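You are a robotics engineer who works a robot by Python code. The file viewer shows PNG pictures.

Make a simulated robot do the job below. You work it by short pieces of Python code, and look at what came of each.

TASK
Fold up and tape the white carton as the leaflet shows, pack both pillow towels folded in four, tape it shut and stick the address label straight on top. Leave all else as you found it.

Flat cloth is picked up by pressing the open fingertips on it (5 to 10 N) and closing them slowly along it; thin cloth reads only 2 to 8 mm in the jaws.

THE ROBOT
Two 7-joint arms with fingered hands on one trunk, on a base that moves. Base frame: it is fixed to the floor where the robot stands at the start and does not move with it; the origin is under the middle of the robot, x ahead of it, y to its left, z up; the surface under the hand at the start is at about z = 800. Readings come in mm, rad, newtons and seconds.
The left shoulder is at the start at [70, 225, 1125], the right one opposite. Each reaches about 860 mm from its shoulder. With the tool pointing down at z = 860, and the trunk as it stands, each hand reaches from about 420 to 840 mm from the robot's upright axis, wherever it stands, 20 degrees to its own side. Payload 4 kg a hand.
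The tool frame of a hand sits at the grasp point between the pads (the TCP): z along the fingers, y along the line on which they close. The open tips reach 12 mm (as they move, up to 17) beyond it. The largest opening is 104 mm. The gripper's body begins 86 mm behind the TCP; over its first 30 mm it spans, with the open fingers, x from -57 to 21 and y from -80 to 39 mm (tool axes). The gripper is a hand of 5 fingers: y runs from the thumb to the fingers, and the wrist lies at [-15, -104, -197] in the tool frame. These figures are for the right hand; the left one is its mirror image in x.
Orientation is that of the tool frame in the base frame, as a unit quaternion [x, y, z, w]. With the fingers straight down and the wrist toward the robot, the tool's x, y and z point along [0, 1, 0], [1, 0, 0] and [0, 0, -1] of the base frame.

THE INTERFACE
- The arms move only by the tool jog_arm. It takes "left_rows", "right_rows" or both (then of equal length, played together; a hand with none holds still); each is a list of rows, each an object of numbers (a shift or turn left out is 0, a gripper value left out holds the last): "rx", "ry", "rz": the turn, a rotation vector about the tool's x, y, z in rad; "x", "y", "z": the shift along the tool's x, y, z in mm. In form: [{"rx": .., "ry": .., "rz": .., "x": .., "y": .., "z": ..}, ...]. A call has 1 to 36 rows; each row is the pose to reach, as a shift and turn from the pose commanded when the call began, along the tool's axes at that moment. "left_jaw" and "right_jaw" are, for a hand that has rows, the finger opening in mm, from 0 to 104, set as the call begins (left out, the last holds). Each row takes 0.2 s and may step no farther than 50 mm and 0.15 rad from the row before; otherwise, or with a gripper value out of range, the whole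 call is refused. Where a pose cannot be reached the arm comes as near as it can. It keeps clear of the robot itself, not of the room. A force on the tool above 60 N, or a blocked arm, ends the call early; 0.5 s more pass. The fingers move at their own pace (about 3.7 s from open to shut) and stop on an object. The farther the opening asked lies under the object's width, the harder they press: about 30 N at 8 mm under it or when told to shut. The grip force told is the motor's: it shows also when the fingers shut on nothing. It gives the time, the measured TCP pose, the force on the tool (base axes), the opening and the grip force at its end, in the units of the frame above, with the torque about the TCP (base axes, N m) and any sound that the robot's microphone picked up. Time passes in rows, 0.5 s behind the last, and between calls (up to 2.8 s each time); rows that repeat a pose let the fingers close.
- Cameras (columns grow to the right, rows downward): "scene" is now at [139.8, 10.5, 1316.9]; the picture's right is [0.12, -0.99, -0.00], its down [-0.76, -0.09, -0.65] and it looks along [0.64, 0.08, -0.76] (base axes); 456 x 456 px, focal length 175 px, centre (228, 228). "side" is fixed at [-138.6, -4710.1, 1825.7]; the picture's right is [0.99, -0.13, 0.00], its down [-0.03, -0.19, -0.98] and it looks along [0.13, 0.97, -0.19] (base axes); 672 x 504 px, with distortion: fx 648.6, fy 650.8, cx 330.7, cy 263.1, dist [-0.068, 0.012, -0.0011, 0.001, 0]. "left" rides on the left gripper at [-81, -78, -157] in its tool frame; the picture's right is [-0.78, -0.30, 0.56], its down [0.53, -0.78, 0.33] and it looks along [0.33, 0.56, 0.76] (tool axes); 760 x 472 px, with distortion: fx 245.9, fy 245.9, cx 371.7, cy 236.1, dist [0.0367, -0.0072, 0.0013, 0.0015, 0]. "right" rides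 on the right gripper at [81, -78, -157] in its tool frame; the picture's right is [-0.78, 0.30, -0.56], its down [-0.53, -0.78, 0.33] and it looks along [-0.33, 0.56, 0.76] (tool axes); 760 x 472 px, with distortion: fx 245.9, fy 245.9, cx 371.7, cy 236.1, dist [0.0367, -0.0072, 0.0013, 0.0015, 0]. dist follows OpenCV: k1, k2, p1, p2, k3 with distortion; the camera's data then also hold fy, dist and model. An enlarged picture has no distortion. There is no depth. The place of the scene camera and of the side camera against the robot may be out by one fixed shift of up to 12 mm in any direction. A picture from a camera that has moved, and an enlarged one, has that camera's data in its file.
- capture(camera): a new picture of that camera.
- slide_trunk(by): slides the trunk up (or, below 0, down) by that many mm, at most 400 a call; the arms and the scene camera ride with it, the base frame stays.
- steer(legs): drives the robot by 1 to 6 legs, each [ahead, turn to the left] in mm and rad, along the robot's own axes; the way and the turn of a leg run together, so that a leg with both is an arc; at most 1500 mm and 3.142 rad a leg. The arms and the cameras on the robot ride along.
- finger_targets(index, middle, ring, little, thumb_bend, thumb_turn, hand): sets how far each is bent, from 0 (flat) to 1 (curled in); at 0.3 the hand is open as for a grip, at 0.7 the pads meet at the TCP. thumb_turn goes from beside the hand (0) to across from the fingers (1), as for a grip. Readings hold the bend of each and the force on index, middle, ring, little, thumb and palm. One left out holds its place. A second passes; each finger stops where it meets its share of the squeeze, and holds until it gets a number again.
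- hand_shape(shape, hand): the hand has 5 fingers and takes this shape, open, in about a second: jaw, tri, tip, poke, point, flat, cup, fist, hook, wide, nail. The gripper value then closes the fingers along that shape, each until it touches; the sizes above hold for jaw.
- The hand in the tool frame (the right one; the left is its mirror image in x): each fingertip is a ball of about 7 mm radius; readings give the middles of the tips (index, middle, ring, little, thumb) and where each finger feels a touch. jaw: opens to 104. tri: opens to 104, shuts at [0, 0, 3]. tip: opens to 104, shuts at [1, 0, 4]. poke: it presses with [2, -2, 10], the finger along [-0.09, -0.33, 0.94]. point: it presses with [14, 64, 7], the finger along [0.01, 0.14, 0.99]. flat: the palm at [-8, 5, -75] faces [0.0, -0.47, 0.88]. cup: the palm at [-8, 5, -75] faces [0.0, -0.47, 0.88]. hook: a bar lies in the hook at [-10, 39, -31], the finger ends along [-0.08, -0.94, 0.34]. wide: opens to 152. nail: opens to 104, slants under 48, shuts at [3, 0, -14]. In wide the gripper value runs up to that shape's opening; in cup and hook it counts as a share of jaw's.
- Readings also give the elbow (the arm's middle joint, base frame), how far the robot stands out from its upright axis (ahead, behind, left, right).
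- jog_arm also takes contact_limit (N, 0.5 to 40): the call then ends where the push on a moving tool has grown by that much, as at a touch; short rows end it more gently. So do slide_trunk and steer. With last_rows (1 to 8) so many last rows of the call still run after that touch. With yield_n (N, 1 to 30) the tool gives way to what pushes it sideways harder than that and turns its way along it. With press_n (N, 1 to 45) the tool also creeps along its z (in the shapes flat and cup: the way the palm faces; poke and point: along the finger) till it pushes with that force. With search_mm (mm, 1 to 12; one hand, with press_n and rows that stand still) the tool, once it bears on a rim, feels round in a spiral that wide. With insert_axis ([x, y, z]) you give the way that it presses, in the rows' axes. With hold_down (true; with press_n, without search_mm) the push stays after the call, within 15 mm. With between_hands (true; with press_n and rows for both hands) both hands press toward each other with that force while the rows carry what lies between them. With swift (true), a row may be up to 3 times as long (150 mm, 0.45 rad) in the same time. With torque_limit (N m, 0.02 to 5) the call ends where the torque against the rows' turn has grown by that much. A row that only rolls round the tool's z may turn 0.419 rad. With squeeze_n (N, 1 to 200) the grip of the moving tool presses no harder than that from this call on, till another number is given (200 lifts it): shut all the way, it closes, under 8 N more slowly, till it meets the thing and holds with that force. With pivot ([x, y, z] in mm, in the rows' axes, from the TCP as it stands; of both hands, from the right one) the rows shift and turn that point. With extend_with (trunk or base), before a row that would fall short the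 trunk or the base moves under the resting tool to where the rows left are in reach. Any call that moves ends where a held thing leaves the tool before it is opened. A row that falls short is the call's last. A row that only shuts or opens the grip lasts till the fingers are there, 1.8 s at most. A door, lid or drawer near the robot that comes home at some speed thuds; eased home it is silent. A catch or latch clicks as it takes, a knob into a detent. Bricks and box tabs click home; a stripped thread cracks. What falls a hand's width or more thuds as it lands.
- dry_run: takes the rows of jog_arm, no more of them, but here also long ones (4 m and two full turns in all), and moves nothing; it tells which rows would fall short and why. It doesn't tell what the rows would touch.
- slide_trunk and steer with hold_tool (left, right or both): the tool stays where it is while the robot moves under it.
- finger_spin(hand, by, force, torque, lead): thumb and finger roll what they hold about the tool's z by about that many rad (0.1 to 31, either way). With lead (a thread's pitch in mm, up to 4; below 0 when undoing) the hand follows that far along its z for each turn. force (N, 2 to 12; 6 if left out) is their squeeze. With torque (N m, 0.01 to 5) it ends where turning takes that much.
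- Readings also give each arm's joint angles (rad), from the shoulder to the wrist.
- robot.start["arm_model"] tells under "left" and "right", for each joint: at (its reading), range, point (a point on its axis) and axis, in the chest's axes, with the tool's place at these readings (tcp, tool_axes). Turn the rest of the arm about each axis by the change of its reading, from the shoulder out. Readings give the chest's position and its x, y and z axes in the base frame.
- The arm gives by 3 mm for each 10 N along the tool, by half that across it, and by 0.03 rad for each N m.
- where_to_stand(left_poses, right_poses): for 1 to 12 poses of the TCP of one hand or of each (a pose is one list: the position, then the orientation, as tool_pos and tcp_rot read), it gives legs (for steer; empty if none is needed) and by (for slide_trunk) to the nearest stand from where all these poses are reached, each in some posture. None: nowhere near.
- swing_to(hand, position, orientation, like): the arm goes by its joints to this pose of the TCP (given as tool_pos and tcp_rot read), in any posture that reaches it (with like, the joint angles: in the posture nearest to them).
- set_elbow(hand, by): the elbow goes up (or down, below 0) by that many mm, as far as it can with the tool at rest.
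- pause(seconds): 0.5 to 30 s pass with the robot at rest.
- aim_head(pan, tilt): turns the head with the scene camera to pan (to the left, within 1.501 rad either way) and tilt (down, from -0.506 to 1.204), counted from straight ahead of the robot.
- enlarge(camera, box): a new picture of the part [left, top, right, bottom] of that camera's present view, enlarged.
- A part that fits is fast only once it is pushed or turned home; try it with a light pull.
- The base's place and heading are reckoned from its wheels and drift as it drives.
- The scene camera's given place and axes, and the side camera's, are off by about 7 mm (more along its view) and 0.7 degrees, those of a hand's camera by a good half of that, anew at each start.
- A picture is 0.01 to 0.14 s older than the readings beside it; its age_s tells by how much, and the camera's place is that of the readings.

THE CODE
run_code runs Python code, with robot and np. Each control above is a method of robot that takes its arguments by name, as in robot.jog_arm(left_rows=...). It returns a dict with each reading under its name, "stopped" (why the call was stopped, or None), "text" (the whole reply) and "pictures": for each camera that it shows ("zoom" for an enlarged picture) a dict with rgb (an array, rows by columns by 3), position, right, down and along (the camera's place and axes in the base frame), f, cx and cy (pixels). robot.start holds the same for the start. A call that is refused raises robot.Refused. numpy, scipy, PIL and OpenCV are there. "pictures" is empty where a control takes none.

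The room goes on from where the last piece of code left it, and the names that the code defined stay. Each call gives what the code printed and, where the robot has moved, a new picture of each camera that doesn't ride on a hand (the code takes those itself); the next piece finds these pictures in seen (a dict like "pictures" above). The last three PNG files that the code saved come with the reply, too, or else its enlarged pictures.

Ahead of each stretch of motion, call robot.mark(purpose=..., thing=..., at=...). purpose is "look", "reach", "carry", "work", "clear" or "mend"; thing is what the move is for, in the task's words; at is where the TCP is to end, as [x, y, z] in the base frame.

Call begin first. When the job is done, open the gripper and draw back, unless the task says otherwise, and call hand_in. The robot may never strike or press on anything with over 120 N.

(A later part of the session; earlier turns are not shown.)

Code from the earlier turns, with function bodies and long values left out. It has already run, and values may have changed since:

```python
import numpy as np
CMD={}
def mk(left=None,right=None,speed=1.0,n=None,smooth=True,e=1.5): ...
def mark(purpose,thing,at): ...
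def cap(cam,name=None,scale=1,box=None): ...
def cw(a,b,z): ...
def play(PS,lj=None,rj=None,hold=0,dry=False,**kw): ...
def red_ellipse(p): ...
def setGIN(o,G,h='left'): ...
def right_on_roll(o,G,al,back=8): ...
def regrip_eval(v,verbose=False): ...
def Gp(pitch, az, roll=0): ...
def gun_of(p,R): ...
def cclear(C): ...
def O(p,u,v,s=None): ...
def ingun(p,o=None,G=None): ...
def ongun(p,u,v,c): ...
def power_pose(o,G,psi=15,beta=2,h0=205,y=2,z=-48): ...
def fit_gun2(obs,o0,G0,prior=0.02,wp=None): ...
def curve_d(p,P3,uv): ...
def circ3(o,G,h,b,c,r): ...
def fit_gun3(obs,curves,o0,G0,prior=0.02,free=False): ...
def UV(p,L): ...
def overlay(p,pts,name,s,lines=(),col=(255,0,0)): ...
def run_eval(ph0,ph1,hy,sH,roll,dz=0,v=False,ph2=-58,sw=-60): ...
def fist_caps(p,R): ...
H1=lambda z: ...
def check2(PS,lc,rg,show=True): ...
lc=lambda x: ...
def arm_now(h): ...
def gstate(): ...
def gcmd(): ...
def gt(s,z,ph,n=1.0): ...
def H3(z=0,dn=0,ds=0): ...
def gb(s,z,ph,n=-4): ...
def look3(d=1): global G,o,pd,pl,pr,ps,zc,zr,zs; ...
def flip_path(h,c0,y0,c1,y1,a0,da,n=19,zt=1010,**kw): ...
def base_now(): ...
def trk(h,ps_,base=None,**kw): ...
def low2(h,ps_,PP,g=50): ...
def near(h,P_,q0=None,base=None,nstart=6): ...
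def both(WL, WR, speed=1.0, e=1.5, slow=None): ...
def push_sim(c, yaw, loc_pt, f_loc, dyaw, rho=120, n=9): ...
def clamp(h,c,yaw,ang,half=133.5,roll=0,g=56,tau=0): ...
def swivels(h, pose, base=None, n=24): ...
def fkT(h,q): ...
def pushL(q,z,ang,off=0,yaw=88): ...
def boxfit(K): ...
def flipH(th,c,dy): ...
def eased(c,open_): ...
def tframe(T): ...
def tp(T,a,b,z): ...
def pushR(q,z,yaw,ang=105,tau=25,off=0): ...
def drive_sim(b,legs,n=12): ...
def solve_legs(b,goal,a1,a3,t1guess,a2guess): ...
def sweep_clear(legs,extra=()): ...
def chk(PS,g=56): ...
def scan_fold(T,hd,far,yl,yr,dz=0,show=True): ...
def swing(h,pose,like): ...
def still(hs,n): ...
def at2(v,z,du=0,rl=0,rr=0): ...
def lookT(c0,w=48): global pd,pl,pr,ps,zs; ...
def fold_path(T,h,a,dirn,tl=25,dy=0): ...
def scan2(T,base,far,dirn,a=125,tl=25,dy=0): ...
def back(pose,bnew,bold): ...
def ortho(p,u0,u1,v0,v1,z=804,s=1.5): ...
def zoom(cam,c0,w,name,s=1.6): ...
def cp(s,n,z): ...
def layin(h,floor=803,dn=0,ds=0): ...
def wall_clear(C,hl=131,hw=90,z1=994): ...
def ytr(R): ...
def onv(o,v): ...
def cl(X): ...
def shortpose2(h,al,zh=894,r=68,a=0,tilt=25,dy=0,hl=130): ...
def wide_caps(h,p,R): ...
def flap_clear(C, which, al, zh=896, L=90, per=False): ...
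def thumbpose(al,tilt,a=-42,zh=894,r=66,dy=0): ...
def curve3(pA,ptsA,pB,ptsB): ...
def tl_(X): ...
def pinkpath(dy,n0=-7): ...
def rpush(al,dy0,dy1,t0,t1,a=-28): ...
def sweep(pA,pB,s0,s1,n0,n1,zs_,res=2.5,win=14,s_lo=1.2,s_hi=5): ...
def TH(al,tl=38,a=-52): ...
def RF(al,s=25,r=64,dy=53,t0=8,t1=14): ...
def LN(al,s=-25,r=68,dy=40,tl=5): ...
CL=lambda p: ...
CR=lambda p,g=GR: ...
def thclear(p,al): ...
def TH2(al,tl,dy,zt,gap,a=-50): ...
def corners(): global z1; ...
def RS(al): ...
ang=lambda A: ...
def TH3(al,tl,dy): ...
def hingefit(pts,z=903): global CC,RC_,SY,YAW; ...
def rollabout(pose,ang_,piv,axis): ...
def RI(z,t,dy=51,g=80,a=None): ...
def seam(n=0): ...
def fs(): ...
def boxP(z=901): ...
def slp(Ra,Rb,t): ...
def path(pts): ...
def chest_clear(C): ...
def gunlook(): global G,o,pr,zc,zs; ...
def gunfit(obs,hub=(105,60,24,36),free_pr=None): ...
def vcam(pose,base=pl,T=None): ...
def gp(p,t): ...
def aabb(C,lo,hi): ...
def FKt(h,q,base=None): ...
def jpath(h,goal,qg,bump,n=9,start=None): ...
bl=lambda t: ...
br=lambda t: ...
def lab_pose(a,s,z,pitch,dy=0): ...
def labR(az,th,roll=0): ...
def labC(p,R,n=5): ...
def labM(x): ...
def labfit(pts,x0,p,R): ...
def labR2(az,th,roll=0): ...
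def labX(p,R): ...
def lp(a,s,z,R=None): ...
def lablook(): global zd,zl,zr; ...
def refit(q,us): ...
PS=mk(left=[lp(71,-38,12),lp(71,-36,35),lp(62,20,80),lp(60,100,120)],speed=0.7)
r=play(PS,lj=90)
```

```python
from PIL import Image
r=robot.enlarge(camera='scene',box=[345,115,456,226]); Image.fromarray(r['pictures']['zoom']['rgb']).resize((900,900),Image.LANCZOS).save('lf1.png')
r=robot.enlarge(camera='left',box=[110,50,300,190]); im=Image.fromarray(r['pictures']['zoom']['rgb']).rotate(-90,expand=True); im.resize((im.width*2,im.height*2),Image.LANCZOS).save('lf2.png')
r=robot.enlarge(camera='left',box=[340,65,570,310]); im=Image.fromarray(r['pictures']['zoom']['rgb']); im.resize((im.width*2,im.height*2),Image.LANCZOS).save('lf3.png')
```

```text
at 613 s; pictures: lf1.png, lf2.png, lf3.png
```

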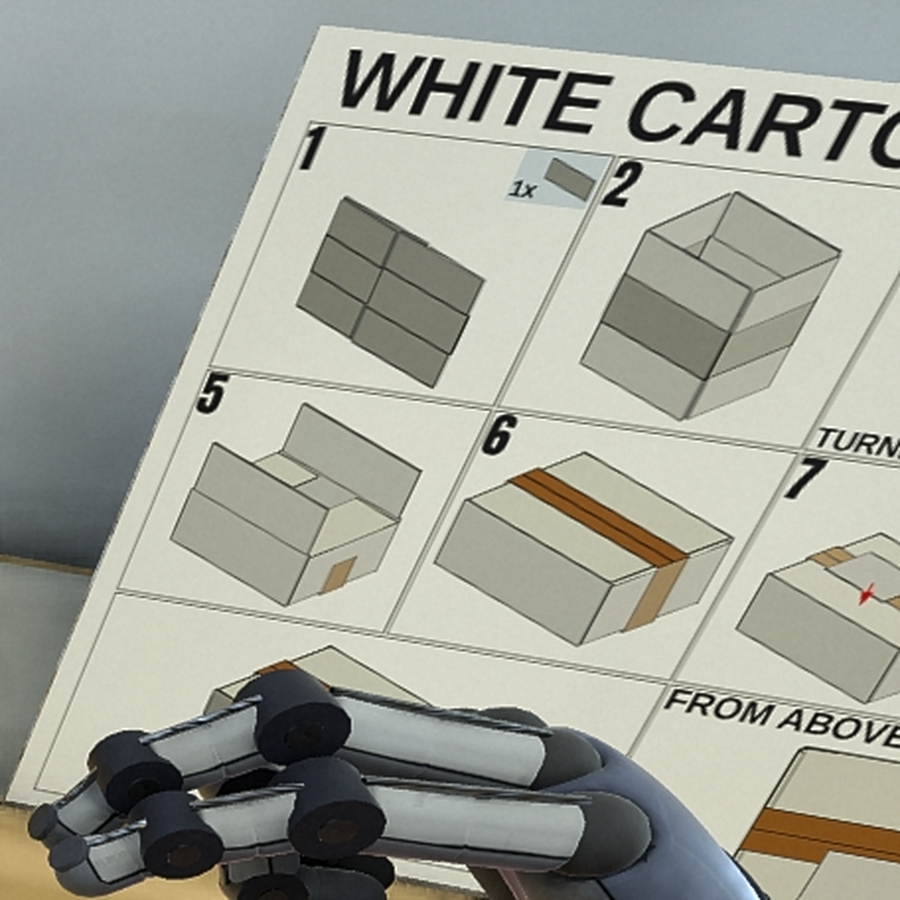

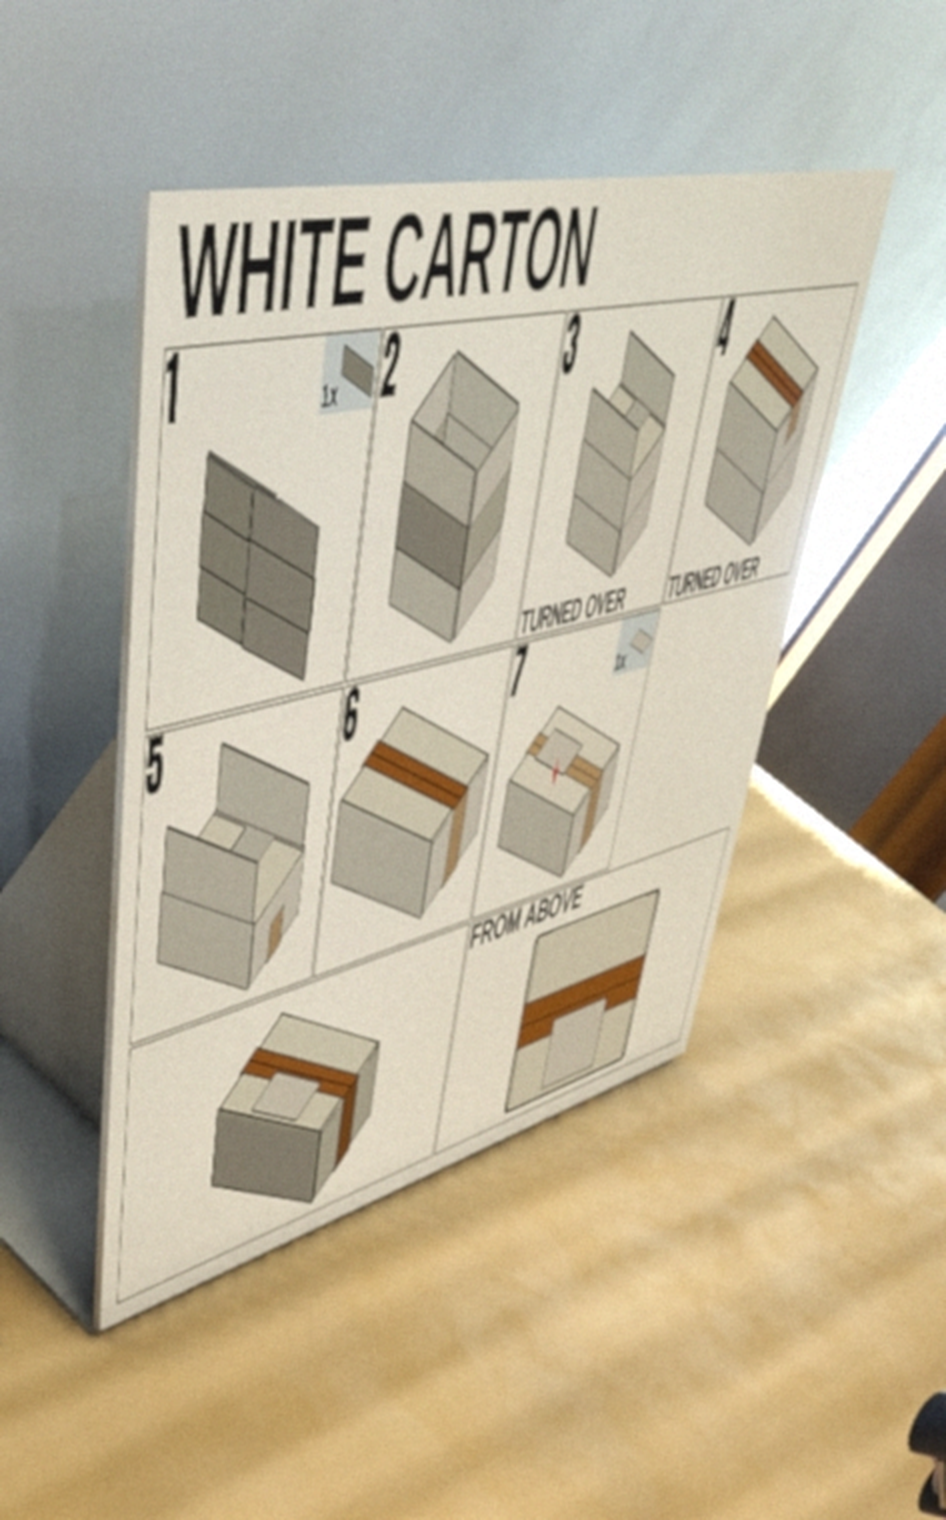

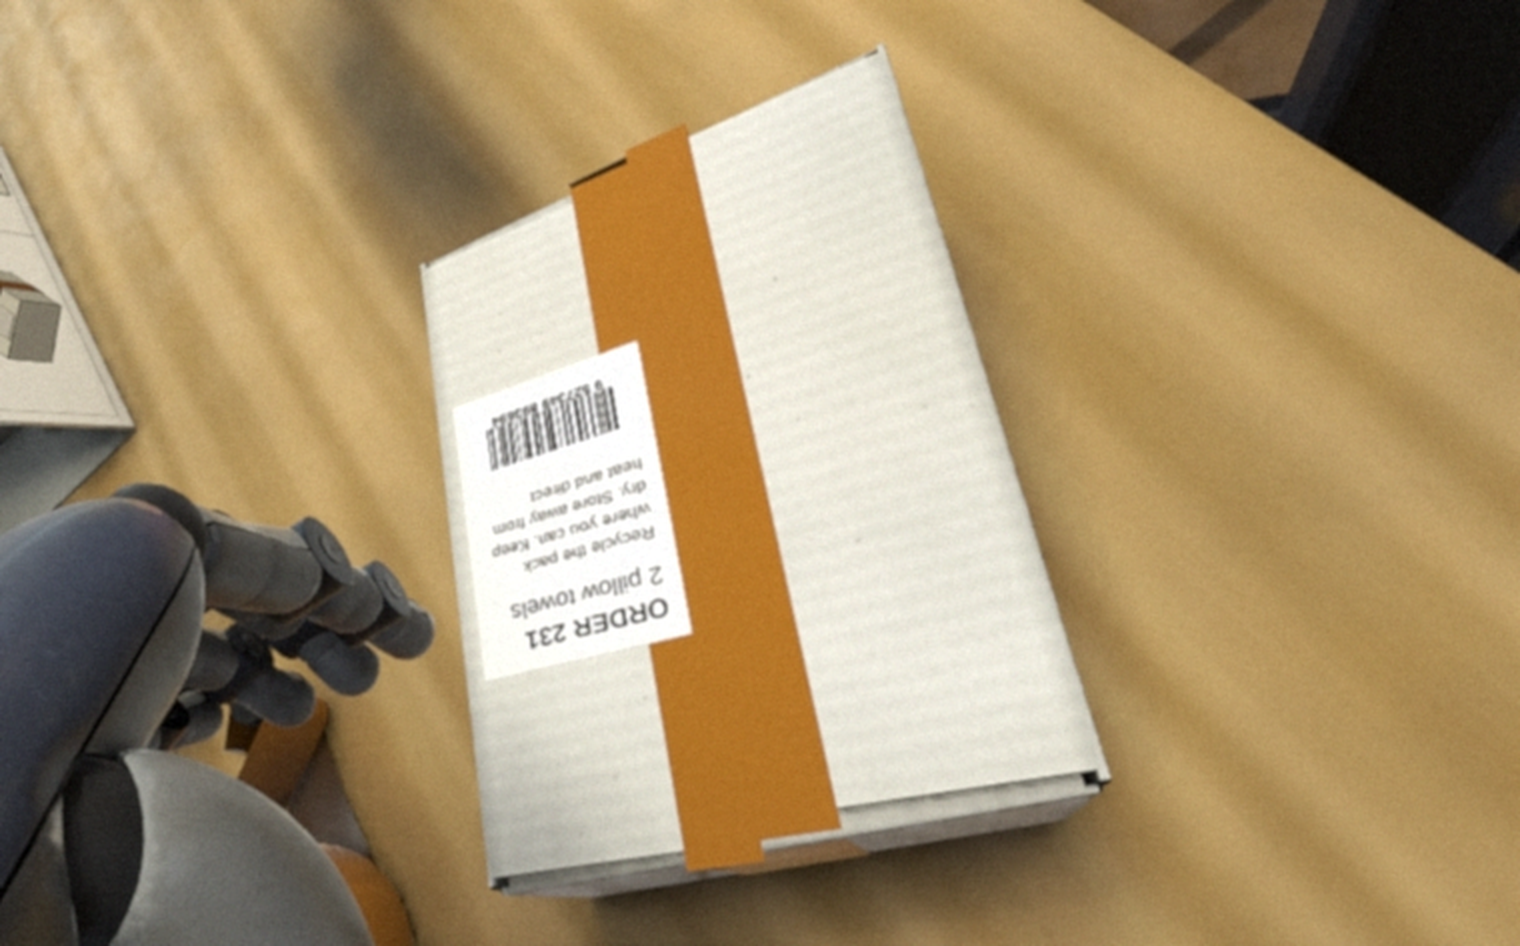

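Request:
hand_in()

```text
Handed in.
```

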